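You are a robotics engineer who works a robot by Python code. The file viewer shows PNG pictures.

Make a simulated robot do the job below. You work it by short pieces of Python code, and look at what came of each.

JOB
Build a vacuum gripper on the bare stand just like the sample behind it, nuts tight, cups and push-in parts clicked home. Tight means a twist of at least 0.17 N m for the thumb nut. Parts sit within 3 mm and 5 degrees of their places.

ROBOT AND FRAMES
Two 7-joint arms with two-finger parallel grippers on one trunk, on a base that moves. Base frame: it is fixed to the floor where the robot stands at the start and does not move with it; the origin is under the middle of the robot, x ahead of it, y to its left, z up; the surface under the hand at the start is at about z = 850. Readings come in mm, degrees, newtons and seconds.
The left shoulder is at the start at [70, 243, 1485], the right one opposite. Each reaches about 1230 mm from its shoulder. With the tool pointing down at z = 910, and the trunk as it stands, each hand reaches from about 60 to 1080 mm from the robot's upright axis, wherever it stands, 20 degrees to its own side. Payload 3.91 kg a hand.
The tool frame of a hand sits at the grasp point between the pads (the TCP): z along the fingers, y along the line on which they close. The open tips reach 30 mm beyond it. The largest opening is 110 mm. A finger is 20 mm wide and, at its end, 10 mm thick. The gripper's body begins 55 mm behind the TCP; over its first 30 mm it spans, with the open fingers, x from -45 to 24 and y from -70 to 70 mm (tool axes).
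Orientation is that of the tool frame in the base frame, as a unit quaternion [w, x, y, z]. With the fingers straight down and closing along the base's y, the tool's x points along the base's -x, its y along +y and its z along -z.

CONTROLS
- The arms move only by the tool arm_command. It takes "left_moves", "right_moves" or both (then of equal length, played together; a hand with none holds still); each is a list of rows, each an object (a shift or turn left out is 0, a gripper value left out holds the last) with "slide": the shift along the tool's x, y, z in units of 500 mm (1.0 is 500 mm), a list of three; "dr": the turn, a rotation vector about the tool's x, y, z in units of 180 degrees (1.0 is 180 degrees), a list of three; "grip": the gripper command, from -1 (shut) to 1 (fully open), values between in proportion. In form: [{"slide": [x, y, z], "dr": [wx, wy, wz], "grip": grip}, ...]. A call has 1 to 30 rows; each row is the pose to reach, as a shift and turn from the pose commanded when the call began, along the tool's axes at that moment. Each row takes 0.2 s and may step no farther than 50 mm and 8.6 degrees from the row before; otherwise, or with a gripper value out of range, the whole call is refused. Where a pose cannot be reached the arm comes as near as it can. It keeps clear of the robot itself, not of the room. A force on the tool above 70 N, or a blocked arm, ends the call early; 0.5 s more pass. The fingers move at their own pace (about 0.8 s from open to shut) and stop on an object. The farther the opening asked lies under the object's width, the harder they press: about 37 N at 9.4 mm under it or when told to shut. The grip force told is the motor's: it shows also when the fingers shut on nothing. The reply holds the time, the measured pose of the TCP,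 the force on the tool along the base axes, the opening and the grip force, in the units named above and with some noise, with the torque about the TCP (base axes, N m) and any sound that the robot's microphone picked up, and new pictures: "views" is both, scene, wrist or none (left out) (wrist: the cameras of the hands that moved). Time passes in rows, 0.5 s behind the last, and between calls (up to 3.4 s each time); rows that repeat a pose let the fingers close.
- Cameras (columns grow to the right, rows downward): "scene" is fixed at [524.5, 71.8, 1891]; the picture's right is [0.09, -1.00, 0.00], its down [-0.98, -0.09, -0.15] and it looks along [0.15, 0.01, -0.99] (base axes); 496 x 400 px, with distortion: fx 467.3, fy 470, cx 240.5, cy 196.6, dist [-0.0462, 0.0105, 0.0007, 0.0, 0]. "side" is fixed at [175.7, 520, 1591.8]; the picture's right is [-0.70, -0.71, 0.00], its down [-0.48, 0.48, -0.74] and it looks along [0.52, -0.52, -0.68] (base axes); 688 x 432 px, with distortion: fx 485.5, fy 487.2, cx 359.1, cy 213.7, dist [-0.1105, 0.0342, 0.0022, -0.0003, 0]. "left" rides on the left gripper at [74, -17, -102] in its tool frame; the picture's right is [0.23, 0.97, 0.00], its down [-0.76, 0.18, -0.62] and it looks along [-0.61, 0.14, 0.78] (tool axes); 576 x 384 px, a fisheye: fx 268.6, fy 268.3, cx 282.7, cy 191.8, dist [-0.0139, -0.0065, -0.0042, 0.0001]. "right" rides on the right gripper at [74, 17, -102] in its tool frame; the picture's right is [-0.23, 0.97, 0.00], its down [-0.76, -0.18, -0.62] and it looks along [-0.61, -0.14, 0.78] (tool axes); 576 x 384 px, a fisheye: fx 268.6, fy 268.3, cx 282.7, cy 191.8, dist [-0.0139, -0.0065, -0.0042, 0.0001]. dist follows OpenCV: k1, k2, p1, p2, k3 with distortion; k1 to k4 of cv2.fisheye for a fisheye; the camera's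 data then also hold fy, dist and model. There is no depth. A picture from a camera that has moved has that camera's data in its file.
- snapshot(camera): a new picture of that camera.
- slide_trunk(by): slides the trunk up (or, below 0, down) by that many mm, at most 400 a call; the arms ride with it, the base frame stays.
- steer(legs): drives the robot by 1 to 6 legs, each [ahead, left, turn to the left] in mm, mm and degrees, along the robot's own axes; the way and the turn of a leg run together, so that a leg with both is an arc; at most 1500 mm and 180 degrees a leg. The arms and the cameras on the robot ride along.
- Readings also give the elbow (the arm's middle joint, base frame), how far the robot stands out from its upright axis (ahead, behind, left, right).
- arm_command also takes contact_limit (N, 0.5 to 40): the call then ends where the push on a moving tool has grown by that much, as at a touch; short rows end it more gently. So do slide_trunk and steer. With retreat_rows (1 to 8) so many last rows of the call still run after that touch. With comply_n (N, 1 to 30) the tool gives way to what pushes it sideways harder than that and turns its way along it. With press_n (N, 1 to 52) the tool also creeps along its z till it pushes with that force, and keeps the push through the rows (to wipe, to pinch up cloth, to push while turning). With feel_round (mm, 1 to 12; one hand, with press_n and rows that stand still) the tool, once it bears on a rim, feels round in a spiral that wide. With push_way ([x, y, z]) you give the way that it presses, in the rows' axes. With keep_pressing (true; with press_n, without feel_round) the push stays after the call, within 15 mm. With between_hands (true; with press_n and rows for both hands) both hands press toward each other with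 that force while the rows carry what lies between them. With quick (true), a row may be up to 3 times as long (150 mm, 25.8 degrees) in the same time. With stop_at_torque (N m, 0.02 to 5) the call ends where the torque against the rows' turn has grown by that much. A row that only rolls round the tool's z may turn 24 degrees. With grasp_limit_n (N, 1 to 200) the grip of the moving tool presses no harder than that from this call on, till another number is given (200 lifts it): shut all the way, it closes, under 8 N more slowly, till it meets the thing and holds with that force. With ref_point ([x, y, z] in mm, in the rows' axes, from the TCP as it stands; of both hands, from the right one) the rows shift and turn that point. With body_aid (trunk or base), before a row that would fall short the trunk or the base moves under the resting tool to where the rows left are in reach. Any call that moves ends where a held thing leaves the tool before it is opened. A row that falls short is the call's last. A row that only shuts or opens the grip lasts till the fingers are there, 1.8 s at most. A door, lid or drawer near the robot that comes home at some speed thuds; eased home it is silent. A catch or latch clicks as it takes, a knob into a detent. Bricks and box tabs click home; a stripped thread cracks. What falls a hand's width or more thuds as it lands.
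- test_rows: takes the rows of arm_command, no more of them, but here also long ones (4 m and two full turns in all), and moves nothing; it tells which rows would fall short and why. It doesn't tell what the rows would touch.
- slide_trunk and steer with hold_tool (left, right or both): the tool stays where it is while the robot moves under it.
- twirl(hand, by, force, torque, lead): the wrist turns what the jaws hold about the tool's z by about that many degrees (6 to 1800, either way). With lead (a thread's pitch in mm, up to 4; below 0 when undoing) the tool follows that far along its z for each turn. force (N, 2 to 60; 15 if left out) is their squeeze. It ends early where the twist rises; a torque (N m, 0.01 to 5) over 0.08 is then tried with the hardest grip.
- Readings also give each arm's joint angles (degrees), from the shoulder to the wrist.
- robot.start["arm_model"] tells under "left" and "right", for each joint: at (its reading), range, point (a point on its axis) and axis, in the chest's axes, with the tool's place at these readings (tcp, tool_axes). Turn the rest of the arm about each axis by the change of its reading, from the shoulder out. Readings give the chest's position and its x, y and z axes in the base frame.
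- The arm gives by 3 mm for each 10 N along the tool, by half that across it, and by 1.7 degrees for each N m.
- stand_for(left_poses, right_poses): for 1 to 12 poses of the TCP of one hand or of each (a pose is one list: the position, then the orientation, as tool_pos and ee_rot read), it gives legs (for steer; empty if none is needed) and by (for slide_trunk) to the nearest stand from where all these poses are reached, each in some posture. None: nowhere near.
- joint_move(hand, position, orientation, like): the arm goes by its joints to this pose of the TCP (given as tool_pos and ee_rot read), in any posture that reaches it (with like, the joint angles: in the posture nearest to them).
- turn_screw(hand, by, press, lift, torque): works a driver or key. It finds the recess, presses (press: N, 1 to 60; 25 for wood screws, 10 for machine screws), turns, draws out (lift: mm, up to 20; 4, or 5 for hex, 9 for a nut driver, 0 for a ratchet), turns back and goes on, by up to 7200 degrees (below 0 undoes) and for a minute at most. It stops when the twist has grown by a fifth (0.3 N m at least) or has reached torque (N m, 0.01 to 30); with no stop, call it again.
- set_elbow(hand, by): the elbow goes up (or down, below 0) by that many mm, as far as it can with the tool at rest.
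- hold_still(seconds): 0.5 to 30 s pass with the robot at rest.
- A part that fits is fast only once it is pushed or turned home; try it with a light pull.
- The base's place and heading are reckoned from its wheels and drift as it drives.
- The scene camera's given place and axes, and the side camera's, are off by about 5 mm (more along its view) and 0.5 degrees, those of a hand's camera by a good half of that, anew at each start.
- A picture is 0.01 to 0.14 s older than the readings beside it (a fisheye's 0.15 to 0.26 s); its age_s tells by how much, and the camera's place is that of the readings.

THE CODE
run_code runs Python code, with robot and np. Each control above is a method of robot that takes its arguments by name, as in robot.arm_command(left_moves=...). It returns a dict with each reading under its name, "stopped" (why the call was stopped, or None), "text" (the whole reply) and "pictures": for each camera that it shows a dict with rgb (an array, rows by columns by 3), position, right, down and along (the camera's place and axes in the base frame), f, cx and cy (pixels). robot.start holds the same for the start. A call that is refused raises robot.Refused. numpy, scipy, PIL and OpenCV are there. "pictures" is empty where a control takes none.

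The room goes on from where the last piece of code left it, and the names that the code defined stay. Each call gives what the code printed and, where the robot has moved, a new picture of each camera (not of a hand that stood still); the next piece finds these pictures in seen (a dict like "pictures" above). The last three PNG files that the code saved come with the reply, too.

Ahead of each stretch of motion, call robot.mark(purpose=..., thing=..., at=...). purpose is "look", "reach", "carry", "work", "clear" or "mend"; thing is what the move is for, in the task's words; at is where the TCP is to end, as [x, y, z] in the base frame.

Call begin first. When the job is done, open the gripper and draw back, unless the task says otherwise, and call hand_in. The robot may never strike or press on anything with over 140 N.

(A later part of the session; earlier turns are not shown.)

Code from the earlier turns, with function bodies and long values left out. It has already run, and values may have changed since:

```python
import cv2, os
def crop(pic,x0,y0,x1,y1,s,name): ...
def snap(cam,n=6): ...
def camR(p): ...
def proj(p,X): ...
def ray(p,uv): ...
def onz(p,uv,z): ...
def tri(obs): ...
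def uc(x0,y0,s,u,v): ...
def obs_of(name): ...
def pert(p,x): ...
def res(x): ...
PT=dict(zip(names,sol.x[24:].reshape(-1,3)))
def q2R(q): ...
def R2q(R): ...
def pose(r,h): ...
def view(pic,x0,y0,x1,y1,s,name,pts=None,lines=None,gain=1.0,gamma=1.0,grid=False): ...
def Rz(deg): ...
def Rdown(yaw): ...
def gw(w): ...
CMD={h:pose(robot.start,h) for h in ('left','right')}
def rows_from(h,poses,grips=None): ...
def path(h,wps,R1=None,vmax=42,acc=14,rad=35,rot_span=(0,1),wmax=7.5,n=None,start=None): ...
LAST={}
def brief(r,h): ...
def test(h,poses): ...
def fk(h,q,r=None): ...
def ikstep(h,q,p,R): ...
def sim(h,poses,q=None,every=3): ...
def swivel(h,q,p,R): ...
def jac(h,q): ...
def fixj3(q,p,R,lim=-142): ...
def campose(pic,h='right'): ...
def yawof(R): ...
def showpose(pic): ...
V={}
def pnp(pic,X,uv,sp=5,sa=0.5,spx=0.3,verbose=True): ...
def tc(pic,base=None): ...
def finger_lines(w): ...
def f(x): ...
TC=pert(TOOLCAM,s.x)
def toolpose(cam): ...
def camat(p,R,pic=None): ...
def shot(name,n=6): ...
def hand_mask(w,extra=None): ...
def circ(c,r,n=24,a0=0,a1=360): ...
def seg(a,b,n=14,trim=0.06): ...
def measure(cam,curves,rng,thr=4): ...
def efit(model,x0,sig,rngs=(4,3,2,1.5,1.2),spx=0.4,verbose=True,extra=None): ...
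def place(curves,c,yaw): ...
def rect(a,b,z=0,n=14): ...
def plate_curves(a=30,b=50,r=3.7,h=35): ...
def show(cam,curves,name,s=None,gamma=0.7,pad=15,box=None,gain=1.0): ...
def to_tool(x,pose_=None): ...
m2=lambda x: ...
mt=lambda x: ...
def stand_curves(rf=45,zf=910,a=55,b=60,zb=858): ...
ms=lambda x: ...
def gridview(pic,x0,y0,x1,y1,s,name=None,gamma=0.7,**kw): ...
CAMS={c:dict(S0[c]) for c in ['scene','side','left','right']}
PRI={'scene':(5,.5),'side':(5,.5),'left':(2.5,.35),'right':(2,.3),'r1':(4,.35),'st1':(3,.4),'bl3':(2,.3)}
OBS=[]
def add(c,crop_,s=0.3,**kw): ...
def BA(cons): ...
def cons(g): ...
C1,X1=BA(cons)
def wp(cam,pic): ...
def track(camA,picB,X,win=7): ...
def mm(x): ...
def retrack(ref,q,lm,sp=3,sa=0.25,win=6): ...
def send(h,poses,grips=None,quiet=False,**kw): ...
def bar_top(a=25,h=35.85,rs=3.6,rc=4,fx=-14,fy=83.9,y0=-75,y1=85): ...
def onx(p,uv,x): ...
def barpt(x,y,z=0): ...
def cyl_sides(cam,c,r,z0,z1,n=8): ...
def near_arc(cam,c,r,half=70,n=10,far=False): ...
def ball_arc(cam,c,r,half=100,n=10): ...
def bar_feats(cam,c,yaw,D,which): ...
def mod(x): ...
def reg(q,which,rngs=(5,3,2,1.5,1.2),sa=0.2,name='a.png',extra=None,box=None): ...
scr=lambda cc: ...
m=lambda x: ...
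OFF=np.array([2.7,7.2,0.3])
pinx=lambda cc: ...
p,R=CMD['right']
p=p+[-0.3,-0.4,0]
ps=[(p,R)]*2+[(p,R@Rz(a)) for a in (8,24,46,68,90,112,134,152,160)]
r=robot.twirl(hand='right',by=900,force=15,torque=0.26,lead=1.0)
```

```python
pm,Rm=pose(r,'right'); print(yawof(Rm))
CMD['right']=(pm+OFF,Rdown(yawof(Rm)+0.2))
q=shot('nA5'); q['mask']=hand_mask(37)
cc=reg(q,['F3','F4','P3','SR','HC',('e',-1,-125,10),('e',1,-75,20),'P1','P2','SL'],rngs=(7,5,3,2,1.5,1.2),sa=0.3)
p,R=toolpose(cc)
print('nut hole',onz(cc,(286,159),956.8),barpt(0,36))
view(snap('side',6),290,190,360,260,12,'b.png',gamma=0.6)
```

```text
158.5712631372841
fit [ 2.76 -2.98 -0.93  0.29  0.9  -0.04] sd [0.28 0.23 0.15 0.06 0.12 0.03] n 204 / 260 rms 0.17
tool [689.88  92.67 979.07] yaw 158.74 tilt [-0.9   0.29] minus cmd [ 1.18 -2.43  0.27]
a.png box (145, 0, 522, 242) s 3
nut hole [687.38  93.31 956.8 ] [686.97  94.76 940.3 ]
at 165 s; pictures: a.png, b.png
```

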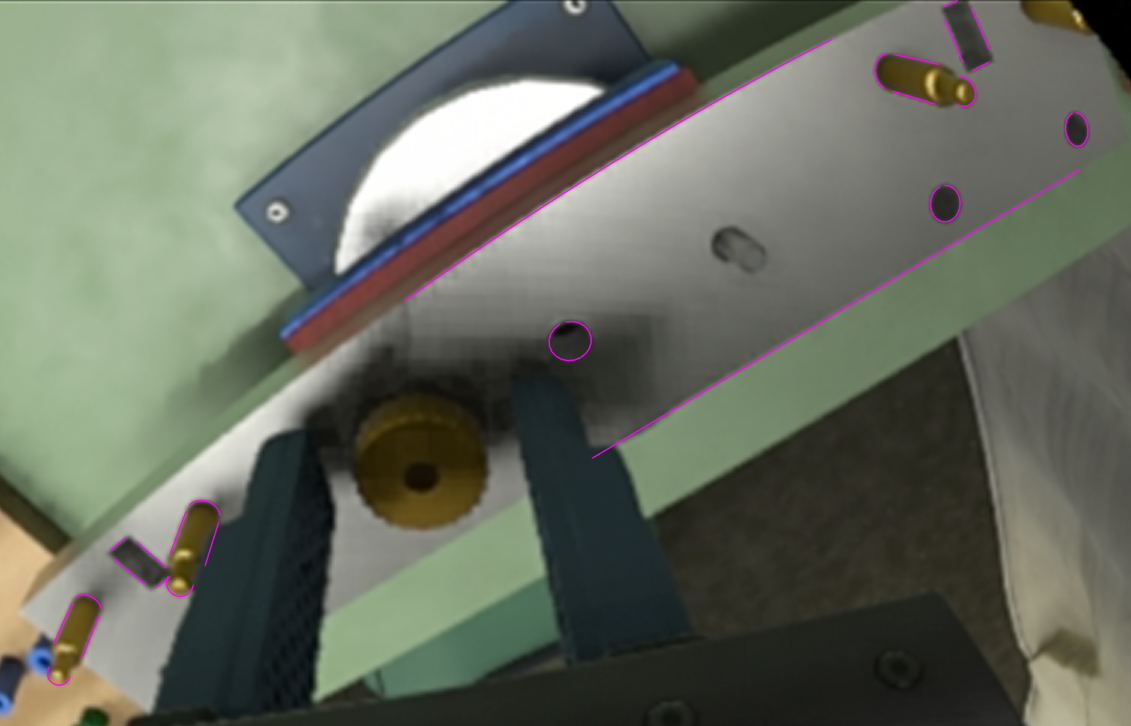

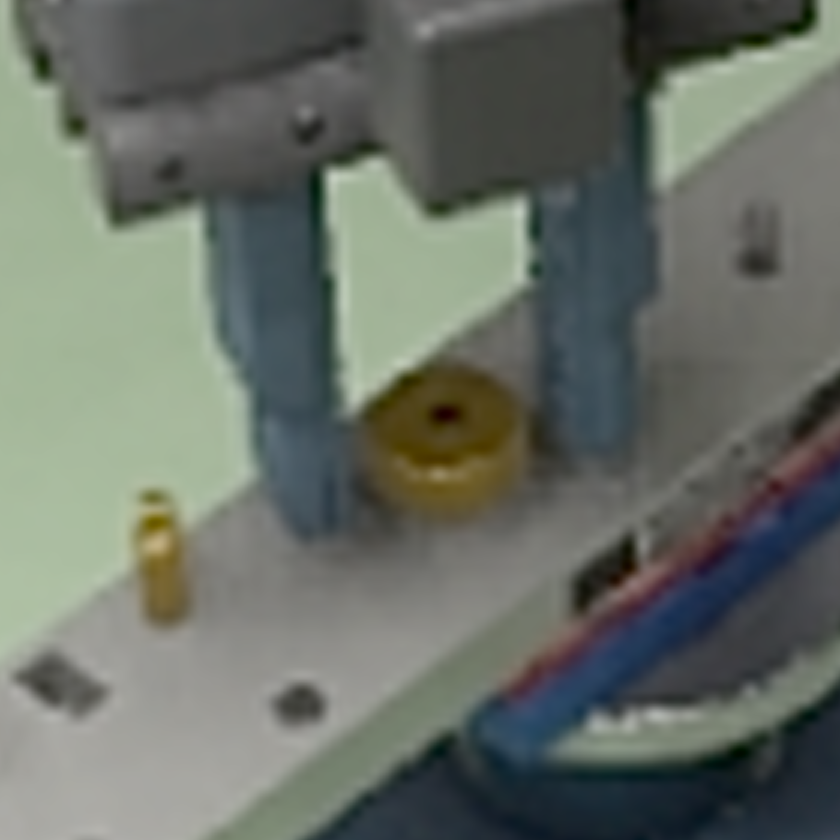

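```python
CMD['right']=(p,R)
robot.mark(purpose='reach',thing='thumb nut',at=[864,225,887.5])
ps,u=path('right',[p+[0,0,50],[845,212,1020],[864,225,965],[864,225,918]],Rdown(-87.2),vmax=30,acc=12,rad=[20,45,20],rot_span=(0.08,0.9),wmax=8.4)
print(len(ps))
r=send('right',ps,grips=[gw(37)]*len(ps)); print(r['right_joint angles'],r['right_elbow'])
```

```text
19
t=169.0 right p=[860.5 220.1 918.7] cmd=[864. 225. 918.] yaw=-87.4 z=[0.0, 0.0, -1.0] F=[-0.3, 0.7, 0.0] T=[-0.01, -0.03, 0.01] w=37.0 gf=0.1 stop=None {}
[55.0, 30.4, -73.7, 75.2, -118.6, 79.6, -49.8] [471.4, -86.9, 1221.4]
at 169 s; pictures: scene, right, side
```

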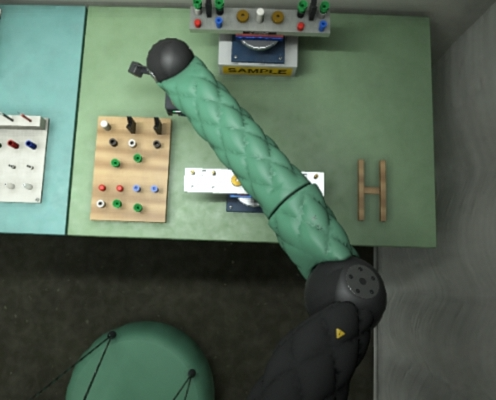

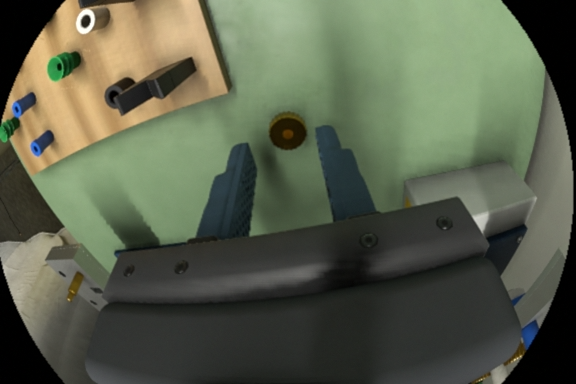

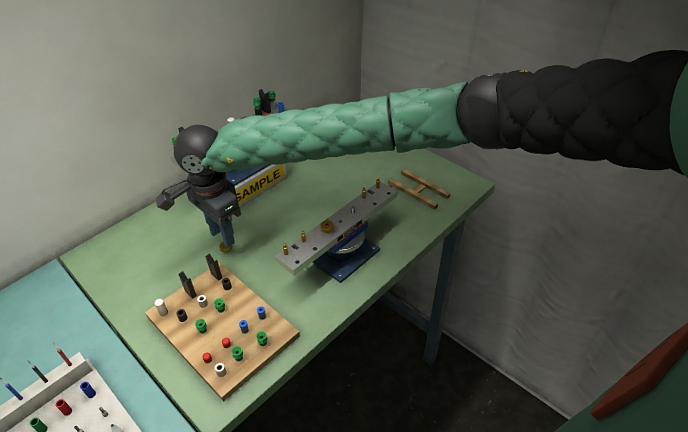

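```python
q=shot('nB1'); q['mask']=hand_mask(37)
from scipy.ndimage import label, center_of_mass
im=q['rgb'].astype(float); mk=((im[...,0]-im[...,2])>0.45*im[...,0])&(im[...,0]>im[...,1])&(im[...,0]>12); mk[:95]=0; mk[170:]=0; mk[:,:255]=0; mk[:,318:]=0
cy,cx=center_of_mass(mk); c0=onz(q,(cx,cy+3),866); print(c0)
m=lambda x:[(q,[circ(x[:3],11.69,36),circ(x[:3],3.39,20)])]
x=efit(m,c0,[3,3,2]); show(q,m(x)[0][1],'a.png',gamma=0.5)
print(campose(seen['right'])[0]+OFF,campose(seen['right'])[1][:,2]*57.3)
```

```text
[865.64 223.35 866.  ]
fit [865.7  222.69 864.67] sd [0.07 0.31 0.63] n 56 / 56 rms 0.20
a.png box (254, 102, 320, 164) s 12
[864.16 228.24 919.92] [  0.07  -0.11 -57.3 ]
at 169 s; pictures: a.png
```

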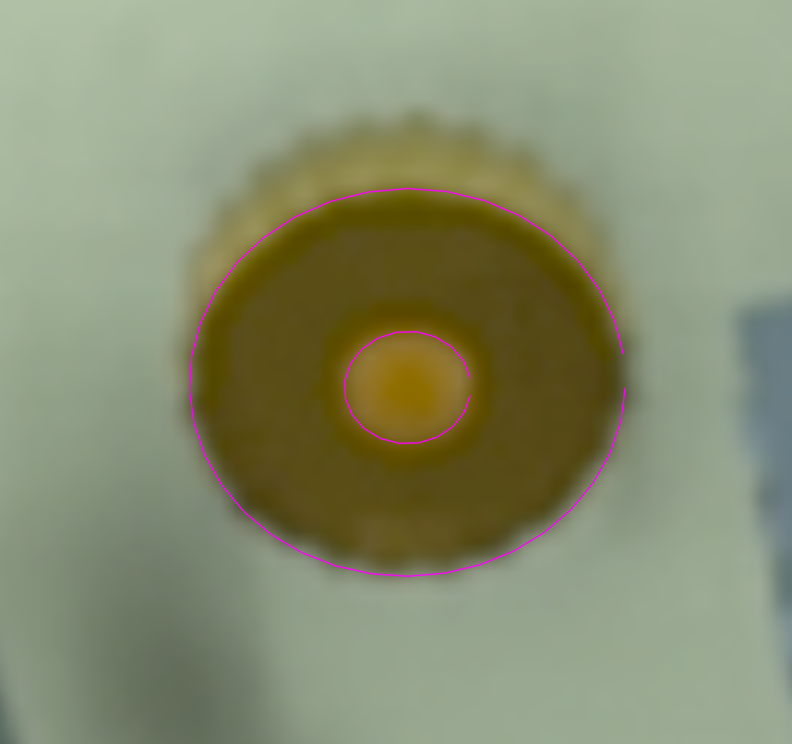

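```python
robot.mark(purpose='reach',thing='thumb nut',at=[865.6,222.7,886.5])
tg=np.array([865.6,222.7,886.5]); Rt=CMD['right'][1]
ps,u=path('right',[tg+[0,0,15],tg],Rt,vmax=14,acc=7,rad=10)
r=send('right',ps+[ps[-1]],grips=[None]*len(ps)+[-1])
q=shot('nB2')
t2=tc(q,TC); t2['mask']=None
m=lambda x:[(t2,[circ(x[:3],11.69,20,120,250),circ(x[:3],11.69,14,-60,60),circ(x[:3],3.39,20)])]
xn=efit(m,[0,0,21.5],[2,2,1],rngs=(3,2,1.5,1.2))
if 22<r['right_grip_width']<25:
    s=barpt(0,-36)
    robot.mark(purpose='carry',thing='thumb nut',at=[s[0],s[1],983])
    e=np.r_[(s-Rt@xn)[:2],999.0]+[-0.3,-1,0]
    ps,u=path('right',[tg+[-8,-5,140],e+[0,0,24],e],Rt,vmax=36,acc=9,rad=[80,22])
    r=send('right',ps)
```

```text
t=170.6 right p=[863.8 218.7 885.4] cmd=[865.6 222.7 886.5] yaw=-87.5 z=[0.007, -0.001, -1.0] F=[0.4, 0.3, -0.8] T=[0.02, -0.01, 0.03] w=23.4 gf=36.6 stop=None {}
fit [-0.59 -0.22 21.55] sd [0.27 0.08 0.46] n 54 / 54 rms 0.19
t=174.5 right p=[686.9  19.  998. ] cmd=[690.32  22.44 999.  ] yaw=-87.6 z=[0.001, 0.004, -1.0] F=[0.0, -0.1, -0.1] T=[-0.01, 0.0, -0.01] w=23.4 gf=37.0 stop=None {}
at 175 s; pictures: scene, right, side
```

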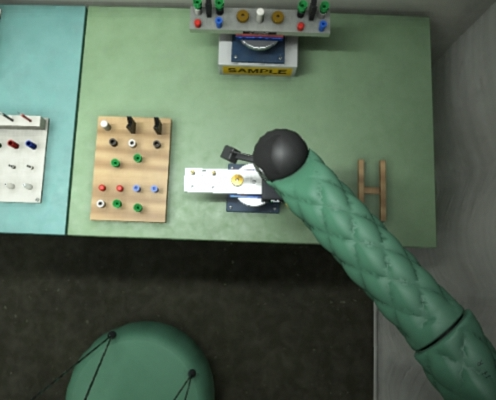

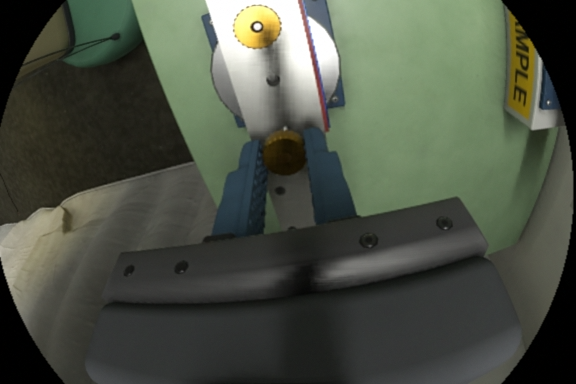

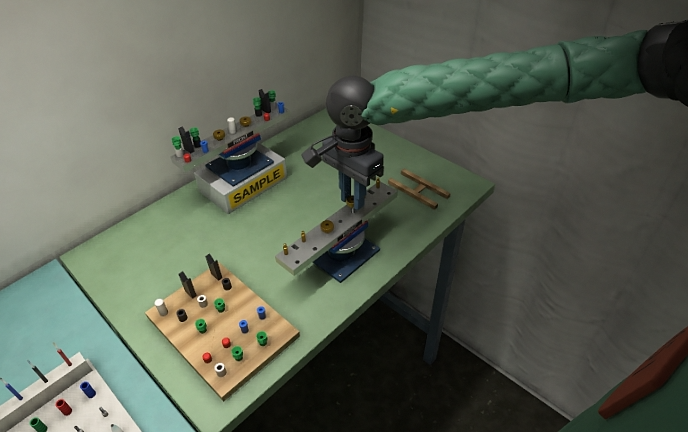

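```python
q=shot('nB3'); q['mask']=hand_mask(24,extra=[np.vstack([circ((0,0,21),12.5),circ((0,0,32),12.5)])])
nutx=lambda cc:[circ(barpt(0,36,17),3.39,16),circ(barpt(0,36,17),11.69,24,150,390)]
cc=reg(q,['HC',('e',-1,-100,60),('e',1,-30,60),'F3'],extra=nutx)
p,R=toolpose(cc); print('nut',p+R@xn[:3],'stud',barpt(0,-36))
```

```text
fit [-1.27  3.54 -0.79 -0.28 -0.09  0.13] sd [0.43 0.31 0.27 0.11 0.16 0.05] n 110 / 142 rms 0.29
tool [689.37  25.46 998.55] yaw -87.07 tilt [ 0.09 -0.28] minus cmd [-0.95  3.02 -0.45]
a.png box (190, 0, 337, 222) s 4
nut [689.21  24.76 977.01] stud [690.43  22.84 940.3 ]
at 175 s; pictures: a.png
```

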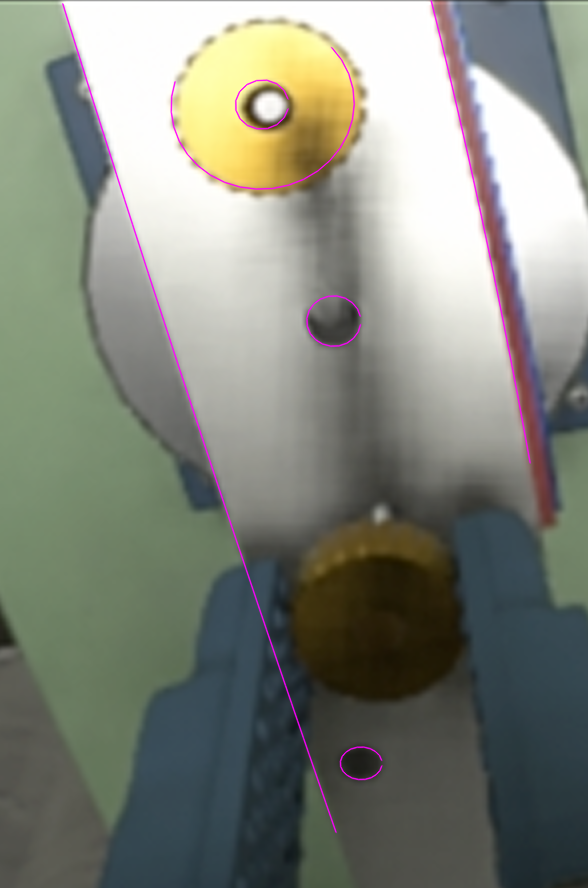

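```python
CMD['right']=(p,Rdown(-87.1))
robot.mark(purpose='carry',thing='thumb nut',at=[690.6,23,983])
tg=p+[1.2,-1.85,0]; Rt=CMD['right'][1]
ps=[(np.r_[tg[:2],z],Rt) for z in (996.5,994,991,988,985,983)]
r=send('right',ps,contact_limit=5)
```

```text
t=176.1 right p=[687.3  16.3 982.9] cmd=[690.57  23.61 983.  ] yaw=-87.6 z=[0.001, 0.004, -1.0] F=[-1.0, -1.3, -1.5] T=[0.0, 0.0, -0.02] w=23.3 gf=37.1 stop=None {}
at 176 s; pictures: scene, right, side
```

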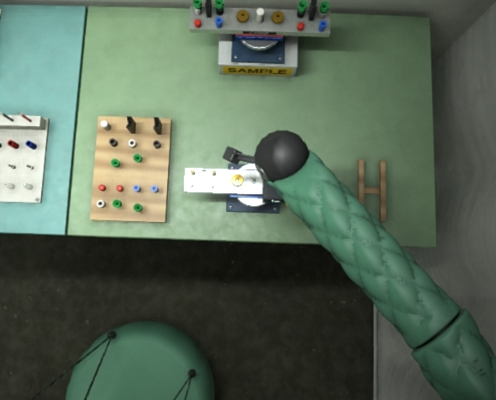

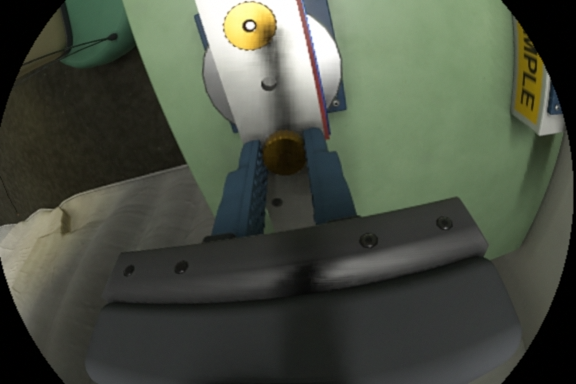

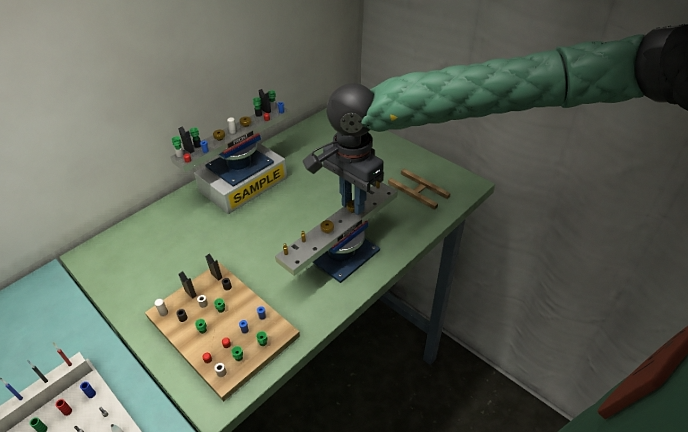

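```python
robot.mark(purpose='work',thing='thumb nut',at=[690.4,23.4,978.5])
p,R=CMD['right']; p=p+[-0.15,-0.2,0]
ps=[(p,R)]+[(p,R@Rz(a)) for a in (8,24,46,68,90,112,134,156,172,180)]
r=send('right',ps,press_n=4)
if abs(r['right_tool_pos'][2]-982)<3:
    for i in range(2):
        r=robot.twirl(hand='right',by=1800 if i==0 else 900,force=15,torque=0.26,lead=1.0); LAST['r']=r
        print('\n'.join(l for l in r['text'].split('\n') if l.startswith(('time','right_tool','right_mean','right_joint','right_elbow','stands','fingers','strokes','stop','sound'))))
        if r['stopped']: break
```

```text
t=179.2 right p=[687.4  16.5 981. ] cmd=[690.42  23.41 981.3 ] yaw=92.8 z=[0.001, 0.001, -1.0] F=[-1.8, -2.0, 1.3] T=[-0.06, 0.02, 0.04] w=22.8 gf=37.3 stop=None {}
time: 246.2
right_tool_pos: [687.6, 16.1, 978.6]
right_mean force: [-0.16, 0.05, -0.23]
right_joint angles: [16.6, 38.3, -21.0, 103.6, -138.3, 102.8, 173.0]
right_elbow: [223.3, -165.8, 1085.3]
stands out: [748.0, 270.0, 854.0, 664.0]
fingers rolled: 1140.0
strokes: 7
time: 282.5
right_tool_pos: [687.5, 14.2, 979.5]
right_mean force: [-0.39, 0.14, 0.03]
right_joint angles: [22.5, 46.8, -32.9, 103.5, -129.4, 96.3, 139.6]
right_elbow: [241.5, -223.2, 1145.7]
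stands out: [751.0, 270.0, 854.0, 722.0]
fingers rolled: 315.0
strokes: 4
stopped: the twist at the wrist rose to the torque asked for
at 283 s; pictures: scene, right, side
```

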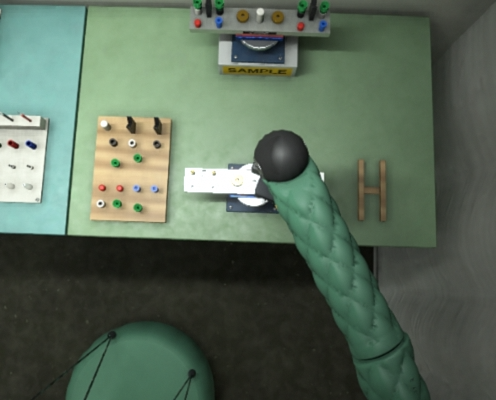

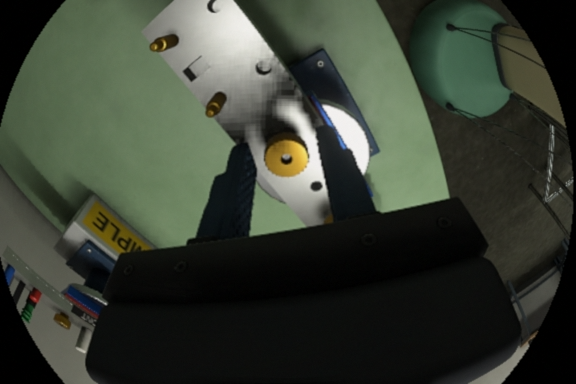

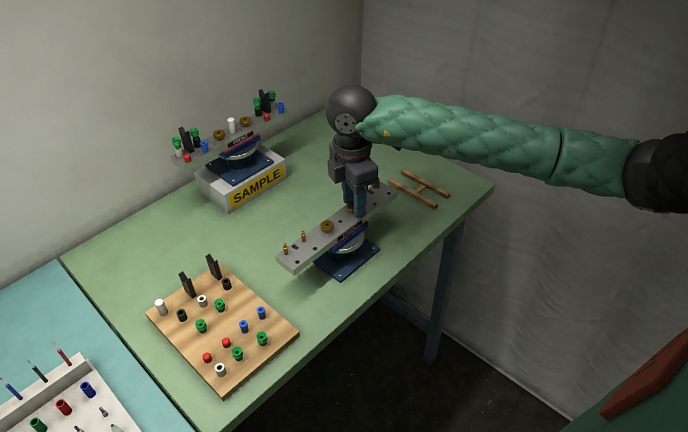

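```python
pm,Rm=pose(r,'right'); print(yawof(Rm),Rm[:,2]*57.3)
CMD['right']=(pm+OFF,Rz(0.3)@Rm)
q=shot('nB4'); q['mask']=hand_mask(37)
cc=reg(q,['F3','F4','P3','P4','SR','HC',('e',-1,-135,-60),('e',1,-143,-60)],rngs=(7,5,3,2,1.5,1.2),sa=0.3)
p,R=toolpose(cc); CMD['right']=(p,R)
Y=182.75
seq=[(p+[0,0,50],R),([780,380,1020],Rdown(130)),([798,400,905],Rdown(Y)),([689,59,1000],Rdown(Y)),([658,393,890],Rdown(Y)),([679,-70,975],Rdown(Y)),([625,354,905],Rdown(Y+90)),([709,-68,1000],Rdown(Y+90))]
test('right',seq)
view(V['nB1'],0,0,240,180,5,'b.png',gamma=0.6)
```

```text
72.4351015772707 [ -0.42  -0.59 -57.3 ]
fit [ 0.49 -2.73  1.66  0.05  0.31 -0.05] sd [0.4  0.29 0.19 0.1  0.16 0.06] n 166 / 186 rms 0.26
tool [690.19  18.72 981.31] yaw 72.69 tilt [-0.73 -0.55] minus cmd [-0.01 -2.68  1.51]
a.png box (128, 0, 336, 205) s 4
right hand would fall short: row 7, 8 (row 7: joint 5, 7 at its end (1 is at the shoulder); short by 180.0 mm and 112.0 degrees; another posture of the arm reaches the last pose; with body_aid the robot looks for a place from which the rows are in reach)
at 283 s; pictures: scene, side, a.png, b.png
```

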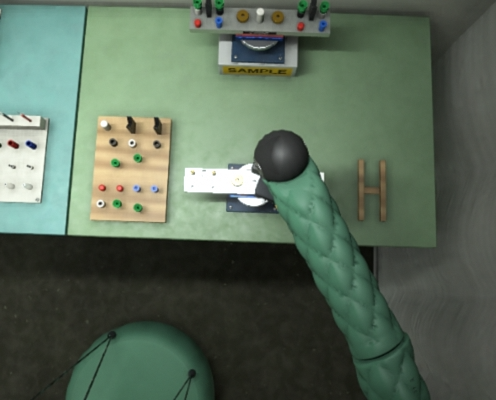

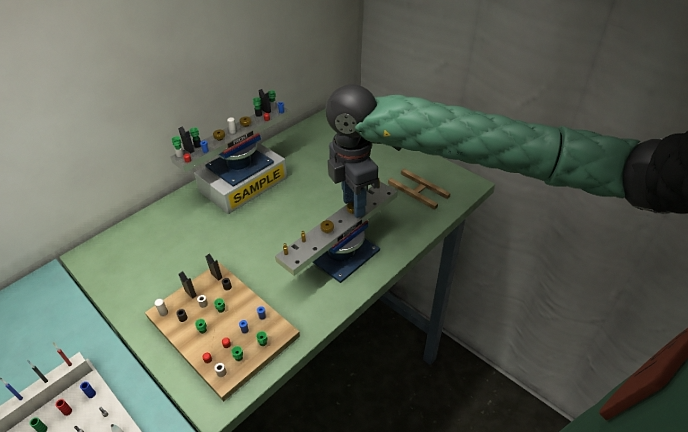

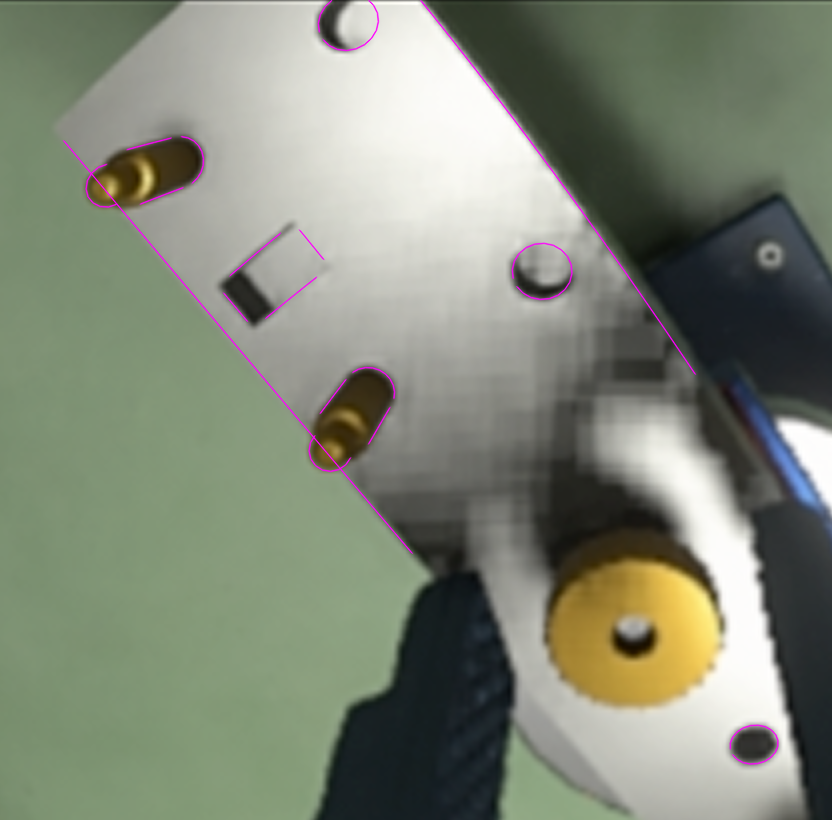

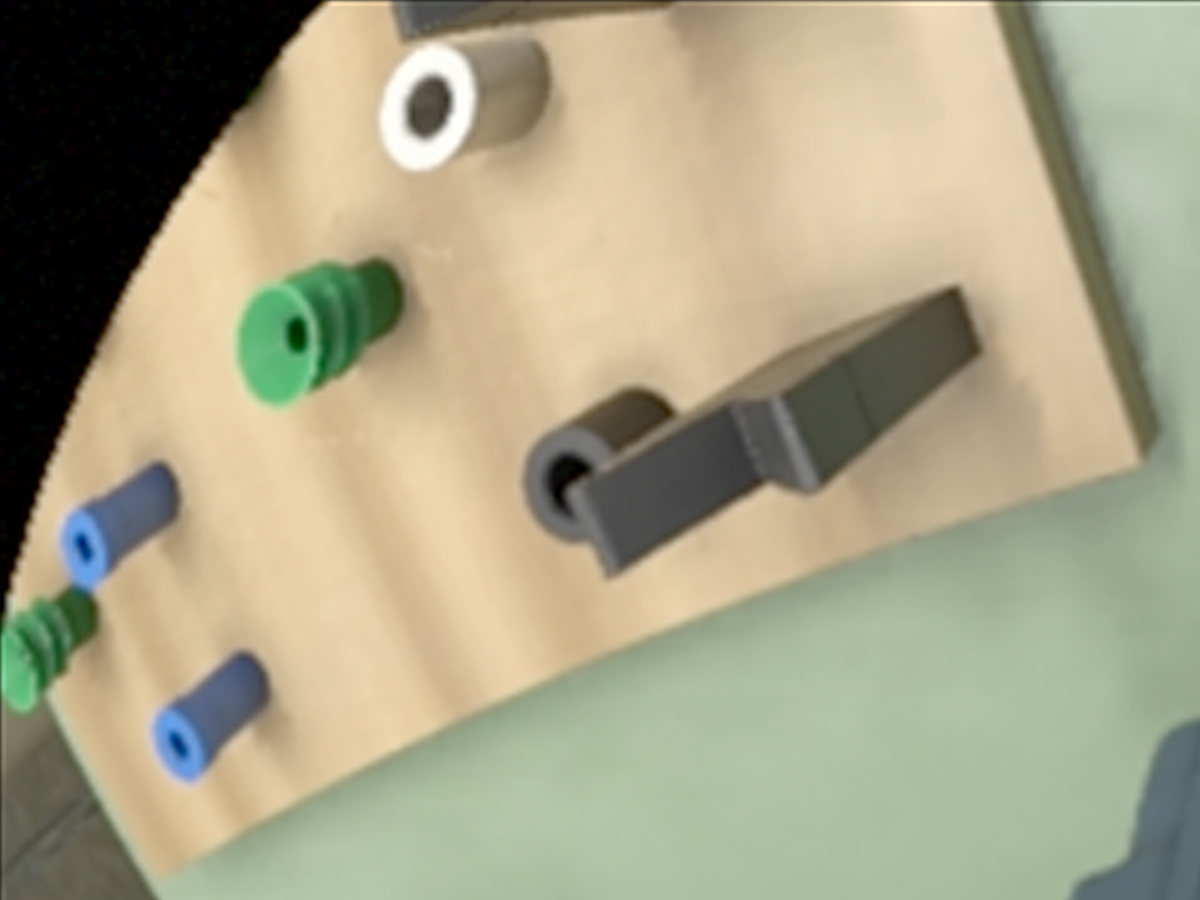

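```python
print(onz(cc,(286.3,158.8),957.3))
TC=dict(TC); TC['position']=TC['position']+[1.4,0.3,-2.5]; OFF=np.array([3.0,5.8,-1.6])
def hand_mask(w,extra=None):
    m=np.zeros((384,576),np.uint8)
    cv2.fillPoly(m,[np.array([[100,246],[150,240],[300,222],[455,193],[490,200],[540,384],[60,384]],np.int32)],1)
    for sg in (1,-1):
        for (z0,z1,t,hw) in ((0,31,11.5,11),(-60,1,19.5,12)):
            B=np.array([[x,sg*(w/2+y),z] for x in (-hw,hw) for y in (0,t) for z in np.linspace(z0,z1,4)])
            cv2.fillConvexPoly(m,cv2.convexHull(proj(TC,B).round().astype(np.int32)),1)
    if extra is not None:
        for B in extra: cv2.fillConvexPoly(m,cv2.convexHull(proj(TC,B).round().astype(np.int32)),1)
    m=cv2.dilate(m,np.ones((5,5),np.uint8))
    yy,xx=np.mgrid[:384,:576]; m[np.hypot(xx-288,yy-192)>280]=1
    m[:3]=1; return m
p,R=toolpose(cc); CMD['right']=(p,R); print(p,p-pm)
robot.mark(purpose='reach',thing='white push-in peg',at=[798.5,401,908])
ps,u=path('right',[p+[0,0,52],[785,375,1015],[798.5,401,975],[798.5,401,946]],Rdown(Y),vmax=34,acc=12,rad=[22,45,15],rot_span=(0.08,0.9),wmax=8.4)
print(len(ps))
r=send('right',ps,grips=[gw(37 if a<0.2 else 28) for a in u]); print(r['right_joint angles'],r['right_elbow'])
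```

```text
[690.55  21.53 957.3 ]
[690.86  19.94 978.79] [ 3.36  5.74 -0.71]
18
t=286.5 right p=[795.2 394.4 948.2] cmd=[798.5 401.  946. ] yaw=-177.0 z=[0.008, 0.0, -1.0] F=[0.2, -0.3, 0.5] T=[-0.03, -0.02, 0.03] w=28.0 gf=0.1 stop=None {}
[48.8, 19.8, -66.4, 83.0, -129.4, 90.5, 51.4] [466.7, 3.0, 1158.2]
at 287 s; pictures: scene, right, side
```

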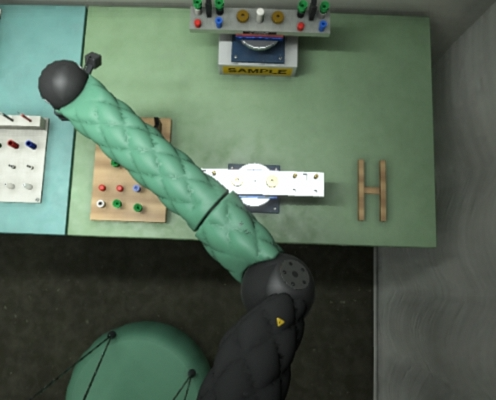

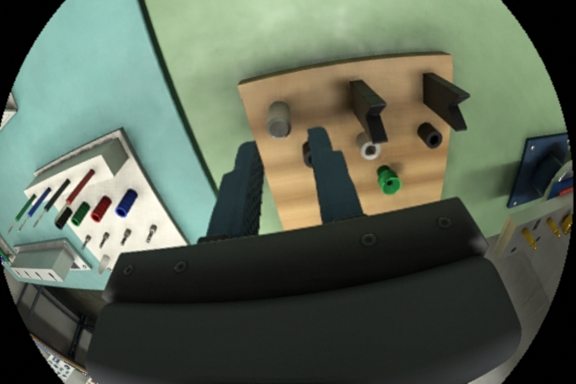

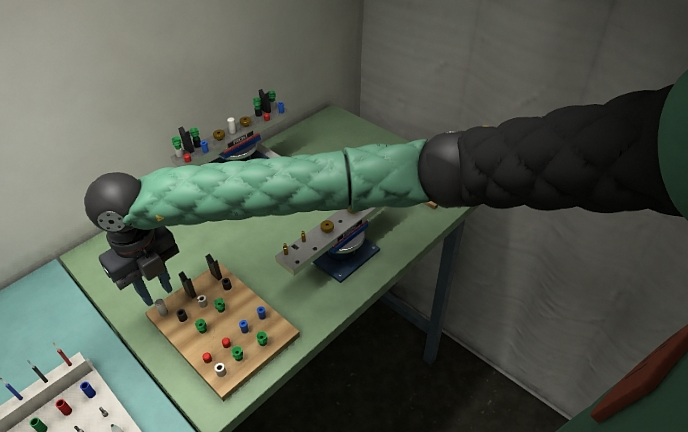

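```python
q=shot('pg1'); q['mask']=hand_mask(28)
pts=[PT[n] for n in ('peg','blkA','whtA','blkB','cup1','cup2','brdBL')]
view(q,230,40,480,210,6,'a.png',gamma=0.6,pts=pts)
for n in ('peg','blkA','whtA','blkB','whtB','red1','red2','blu1','blu2','cup1','cup2','cup3','cup4','brdBL','brdFL','brdFR'): print(n,PT[n])
```

```text
peg [798.54 401.98 897.76]
blkA [762.95 381.86 883.86]
whtA [764.09 338.27 882.69]
blkB [766.34 283.2  883.86]
whtB [622.88 392.12 882.68]
red1 [658.98 395.08 877.03]
red2 [661.02 355.47 877.03]
blu1 [663.19 315.65 887.29]
blu2 [665.17 276.07 887.29]
cup1 [715.45 369.92 883.81]
cup2 [730.55 321.21 883.81]
cup3 [625.9  355.13 883.81]
cup4 [620.79 308.2  883.81]
brdBL [823.97 427.88 866.02]
brdFL [587.23 416.14 862.94]
brdFR [596.12 247.79 863.28]
at 287 s; pictures: a.png
```

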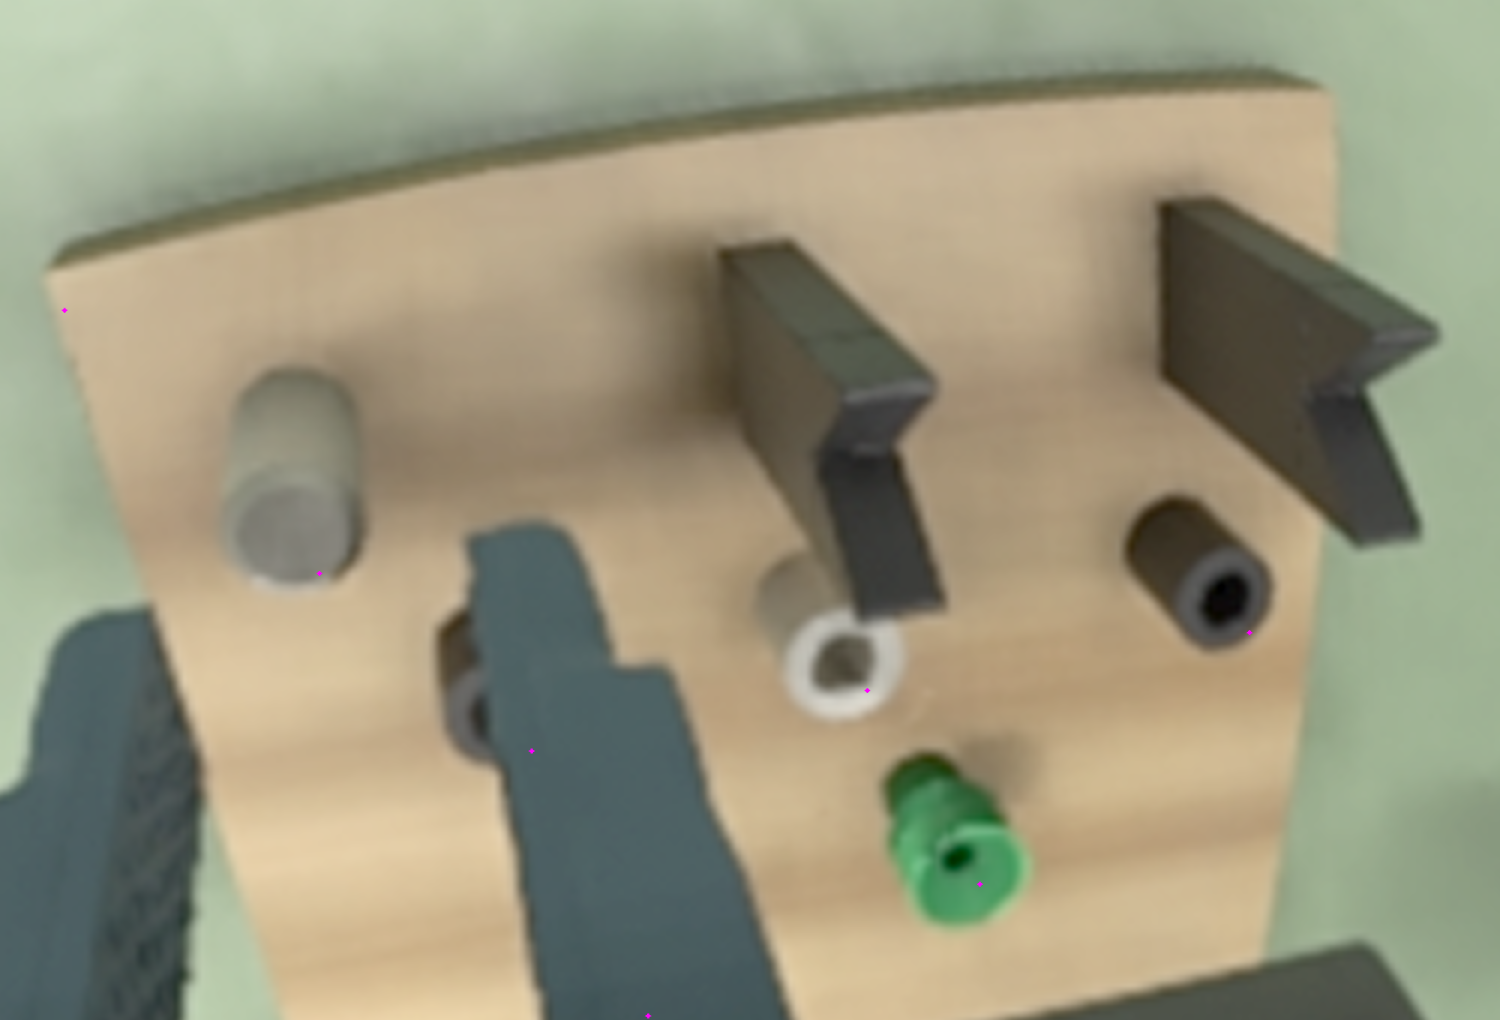

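```python
for c in C1: CAMS[c]=C1[c]
PRI.update(scene=(3,.3),side=(3,.3))
CAMS['pg1']=dict(V['pg1']); CAMS['nB1']=dict(V['nB1']); PRI['pg1']=(4,.5); PRI['nB1']=(4,.4)
add('pg1',(230,40,6),peg=(293,528),whtA=(842,662),blkB=(1222,597),cup2=(957,857),brdBL=(47,270),brdBR=(1333,92),
    v1btp=(843,392),v1btm=(936,382),v1ftp=(858,617),v1ftm=(944,605),v1bbp=(720,251),v1bbm=(790,241),
    v2btp=(1372,340),v2btm=(1440,333),v2ftp=(1358,547),v2ftm=(1421,535),v2bbp=(1158,204),v2bbm=(1216,199),v2fbp=(1163,372))
add('nB1',(0,0,5),whtA=(429,106),blkB=(574,483),cup2=(295,334),blu1=(84,546),blu2=(178,742),brdBR=(1143,463),brdFR=(165,878),
    v2ftp=(567,490),v2ftm=(610,577),v2btp=(773,397),v2btm=(810,492),v2bbp=(958,287),v2bbm=(981,350),v1ftm=(403,40))
add('side',(135,245,7),s=0.5,v1btp=(306,200),v1btm=(332,185),v1ftp=(362,253),v1ftm=(389,236),v2btp=(493,76),v2btm=(520,61),v2ftp=(550,121),v2ftm=(576,106),v2fbp=(585,246))
OBS=[o for o in OBS if o[1] not in('v1bbp','v1bbm')]
for n in {o[1] for o in OBS}-set(PT): PT[n]=tri([(CAMS[o[0]],o[2]) for o in OBS if o[1]==n])[0]
def cons2(g):
    r=list(cons(g))
    for grp in (['brdBL','brdBR','brdFL','brdFR','v2bbp','v2bbm','v2fbp'],['v1btp','v1btm','v1ftp','v1ftm','v2btp','v2btm','v2ftp','v2ftm']):
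        z=np.array([g(n)[2] for n in grp]); r+=list((z-z.mean())/0.2)
    return np.array(r)
C2,X2=BA(cons2)
for n in sorted(X2):
    if n.startswith(('v','brd','peg','blk','wht','red1','red2','blu1','blu2','cup','sL','sR','bH')): print(n,X2[n])
p,R=toolpose(C2['pg1']); print(p,yawof(R),R[:,2]*57.3)
```

```text
scene [ 0.08 -0.42  0.47  0.02  0.02 -0.04] rms 0.15
side [ 1.13  0.34  1.18  0.01  0.12 -0.02] rms 0.21
left [ 0.31  0.83 -0.16 -0.1   0.07  0.05] rms 0.13
right [ 0.51 -0.38 -0.35  0.02  0.07 -0.04] rms 0.15
r1 [-0.18 -0.92  0.5   0.15 -0.03 -0.01] rms 0.27
st1 [ 0.41 -0.03 -0.55 -0.    0.07 -0.03] rms 0.35
bl3 [-0.33  0.11 -0.92 -0.04 -0.06 -0.01] rms 0.09
pg1 [-2.96 -1.25  2.98  0.08  0.    0.59] rms 0.14
nB1 [-1.51  1.35  0.27  0.19  0.3  -0.08] rms 0.12
bHC [833.82 -65.38 864.13]
bHL [826.32 -30.25 864.14]
bHR [ 840.96 -100.2   864.14]
blkA [763.61 382.09 881.86]
blkB [767.18 283.16 881.84]
blu1 [663.2  315.95 886.73]
blu2 [665.23 276.4  886.72]
brdBL [824.77 428.28 864.07]
brdBR [833.05 259.61 864.03]
brdFL [586.66 416.34 864.01]
brdFR [595.76 247.86 864.  ]
cup1 [715.52 370.15 883.23]
cup2 [730.62 321.22 883.23]
cup3 [625.89 355.31 883.23]
cup4 [620.79 308.32 883.24]
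peg [799.11 402.33 896.38]
red1 [658.98 395.3  876.43]
red2 [661.03 355.67 876.43]
sLb [687.27  93.61 906.75]
sLt [687.26  93.61 949.95]
sRb [690.27  23.06 906.75]
sRt [690.28  23.05 950.01]
v1btm [814.79 338.27 916.2 ]
v1btp [814.61 347.55 916.2 ]
v1ftm [790.3  337.02 916.12]
v1ftp [790.13 346.35 916.15]
v2bbm [817.52 278.83 864.09]
v2bbp [816.96 287.5  864.03]
v2btm [817.6  278.5  916.22]
v2btp [817.15 287.79 916.16]
v2fbp [793.01 286.01 864.08]
v2ftm [793.51 277.26 916.18]
v2ftp [792.78 286.82 916.31]
whtA [764.1  338.34 881.91]
whtB [622.93 392.34 881.91]
[795.41 399.13 949.  ] -176.65964159205038 [ -0.     0.08 -57.3 ]
at 287 s; pictures: none, as the robot has not moved
```

```python
PT.update(X2); SIDE=C2['side']; SCENE=C2['scene']; ZB=864.0
CMD['right']=(p,Rdown(183.3))
robot.mark(purpose='reach',thing='white push-in peg',at=[799,402.3,914])
tg=np.array([799.1,402.3,914.0]); Rt=Rdown(Y)
ps,u=path('right',[tg+[0,0,18],tg],Rt,vmax=14,acc=7,rad=10)
r=send('right',ps+[ps[-1]],grips=[None]*len(ps)+[-1])
q=shot('pg2'); q['mask']=hand_mask(16)
view(q,245,90,335,190,10,'a.png',gamma=0.6,lines=[circ(PT['peg'],8,36,0,359),circ(np.r_[PT['peg'][:2],ZB],8,36,0,359)])
```

```text
t=288.4 right p=[801.2 399.2 913.5] cmd=[799.1 402.3 914. ] yaw=-178.2 z=[0.006, -0.002, -1.0] F=[-0.2, -0.9, 0.4] T=[-0.1, 0.01, 0.01] w=14.4 gf=37.0 stop=None {}
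at 288 s; pictures: scene, right, side, a.png
```

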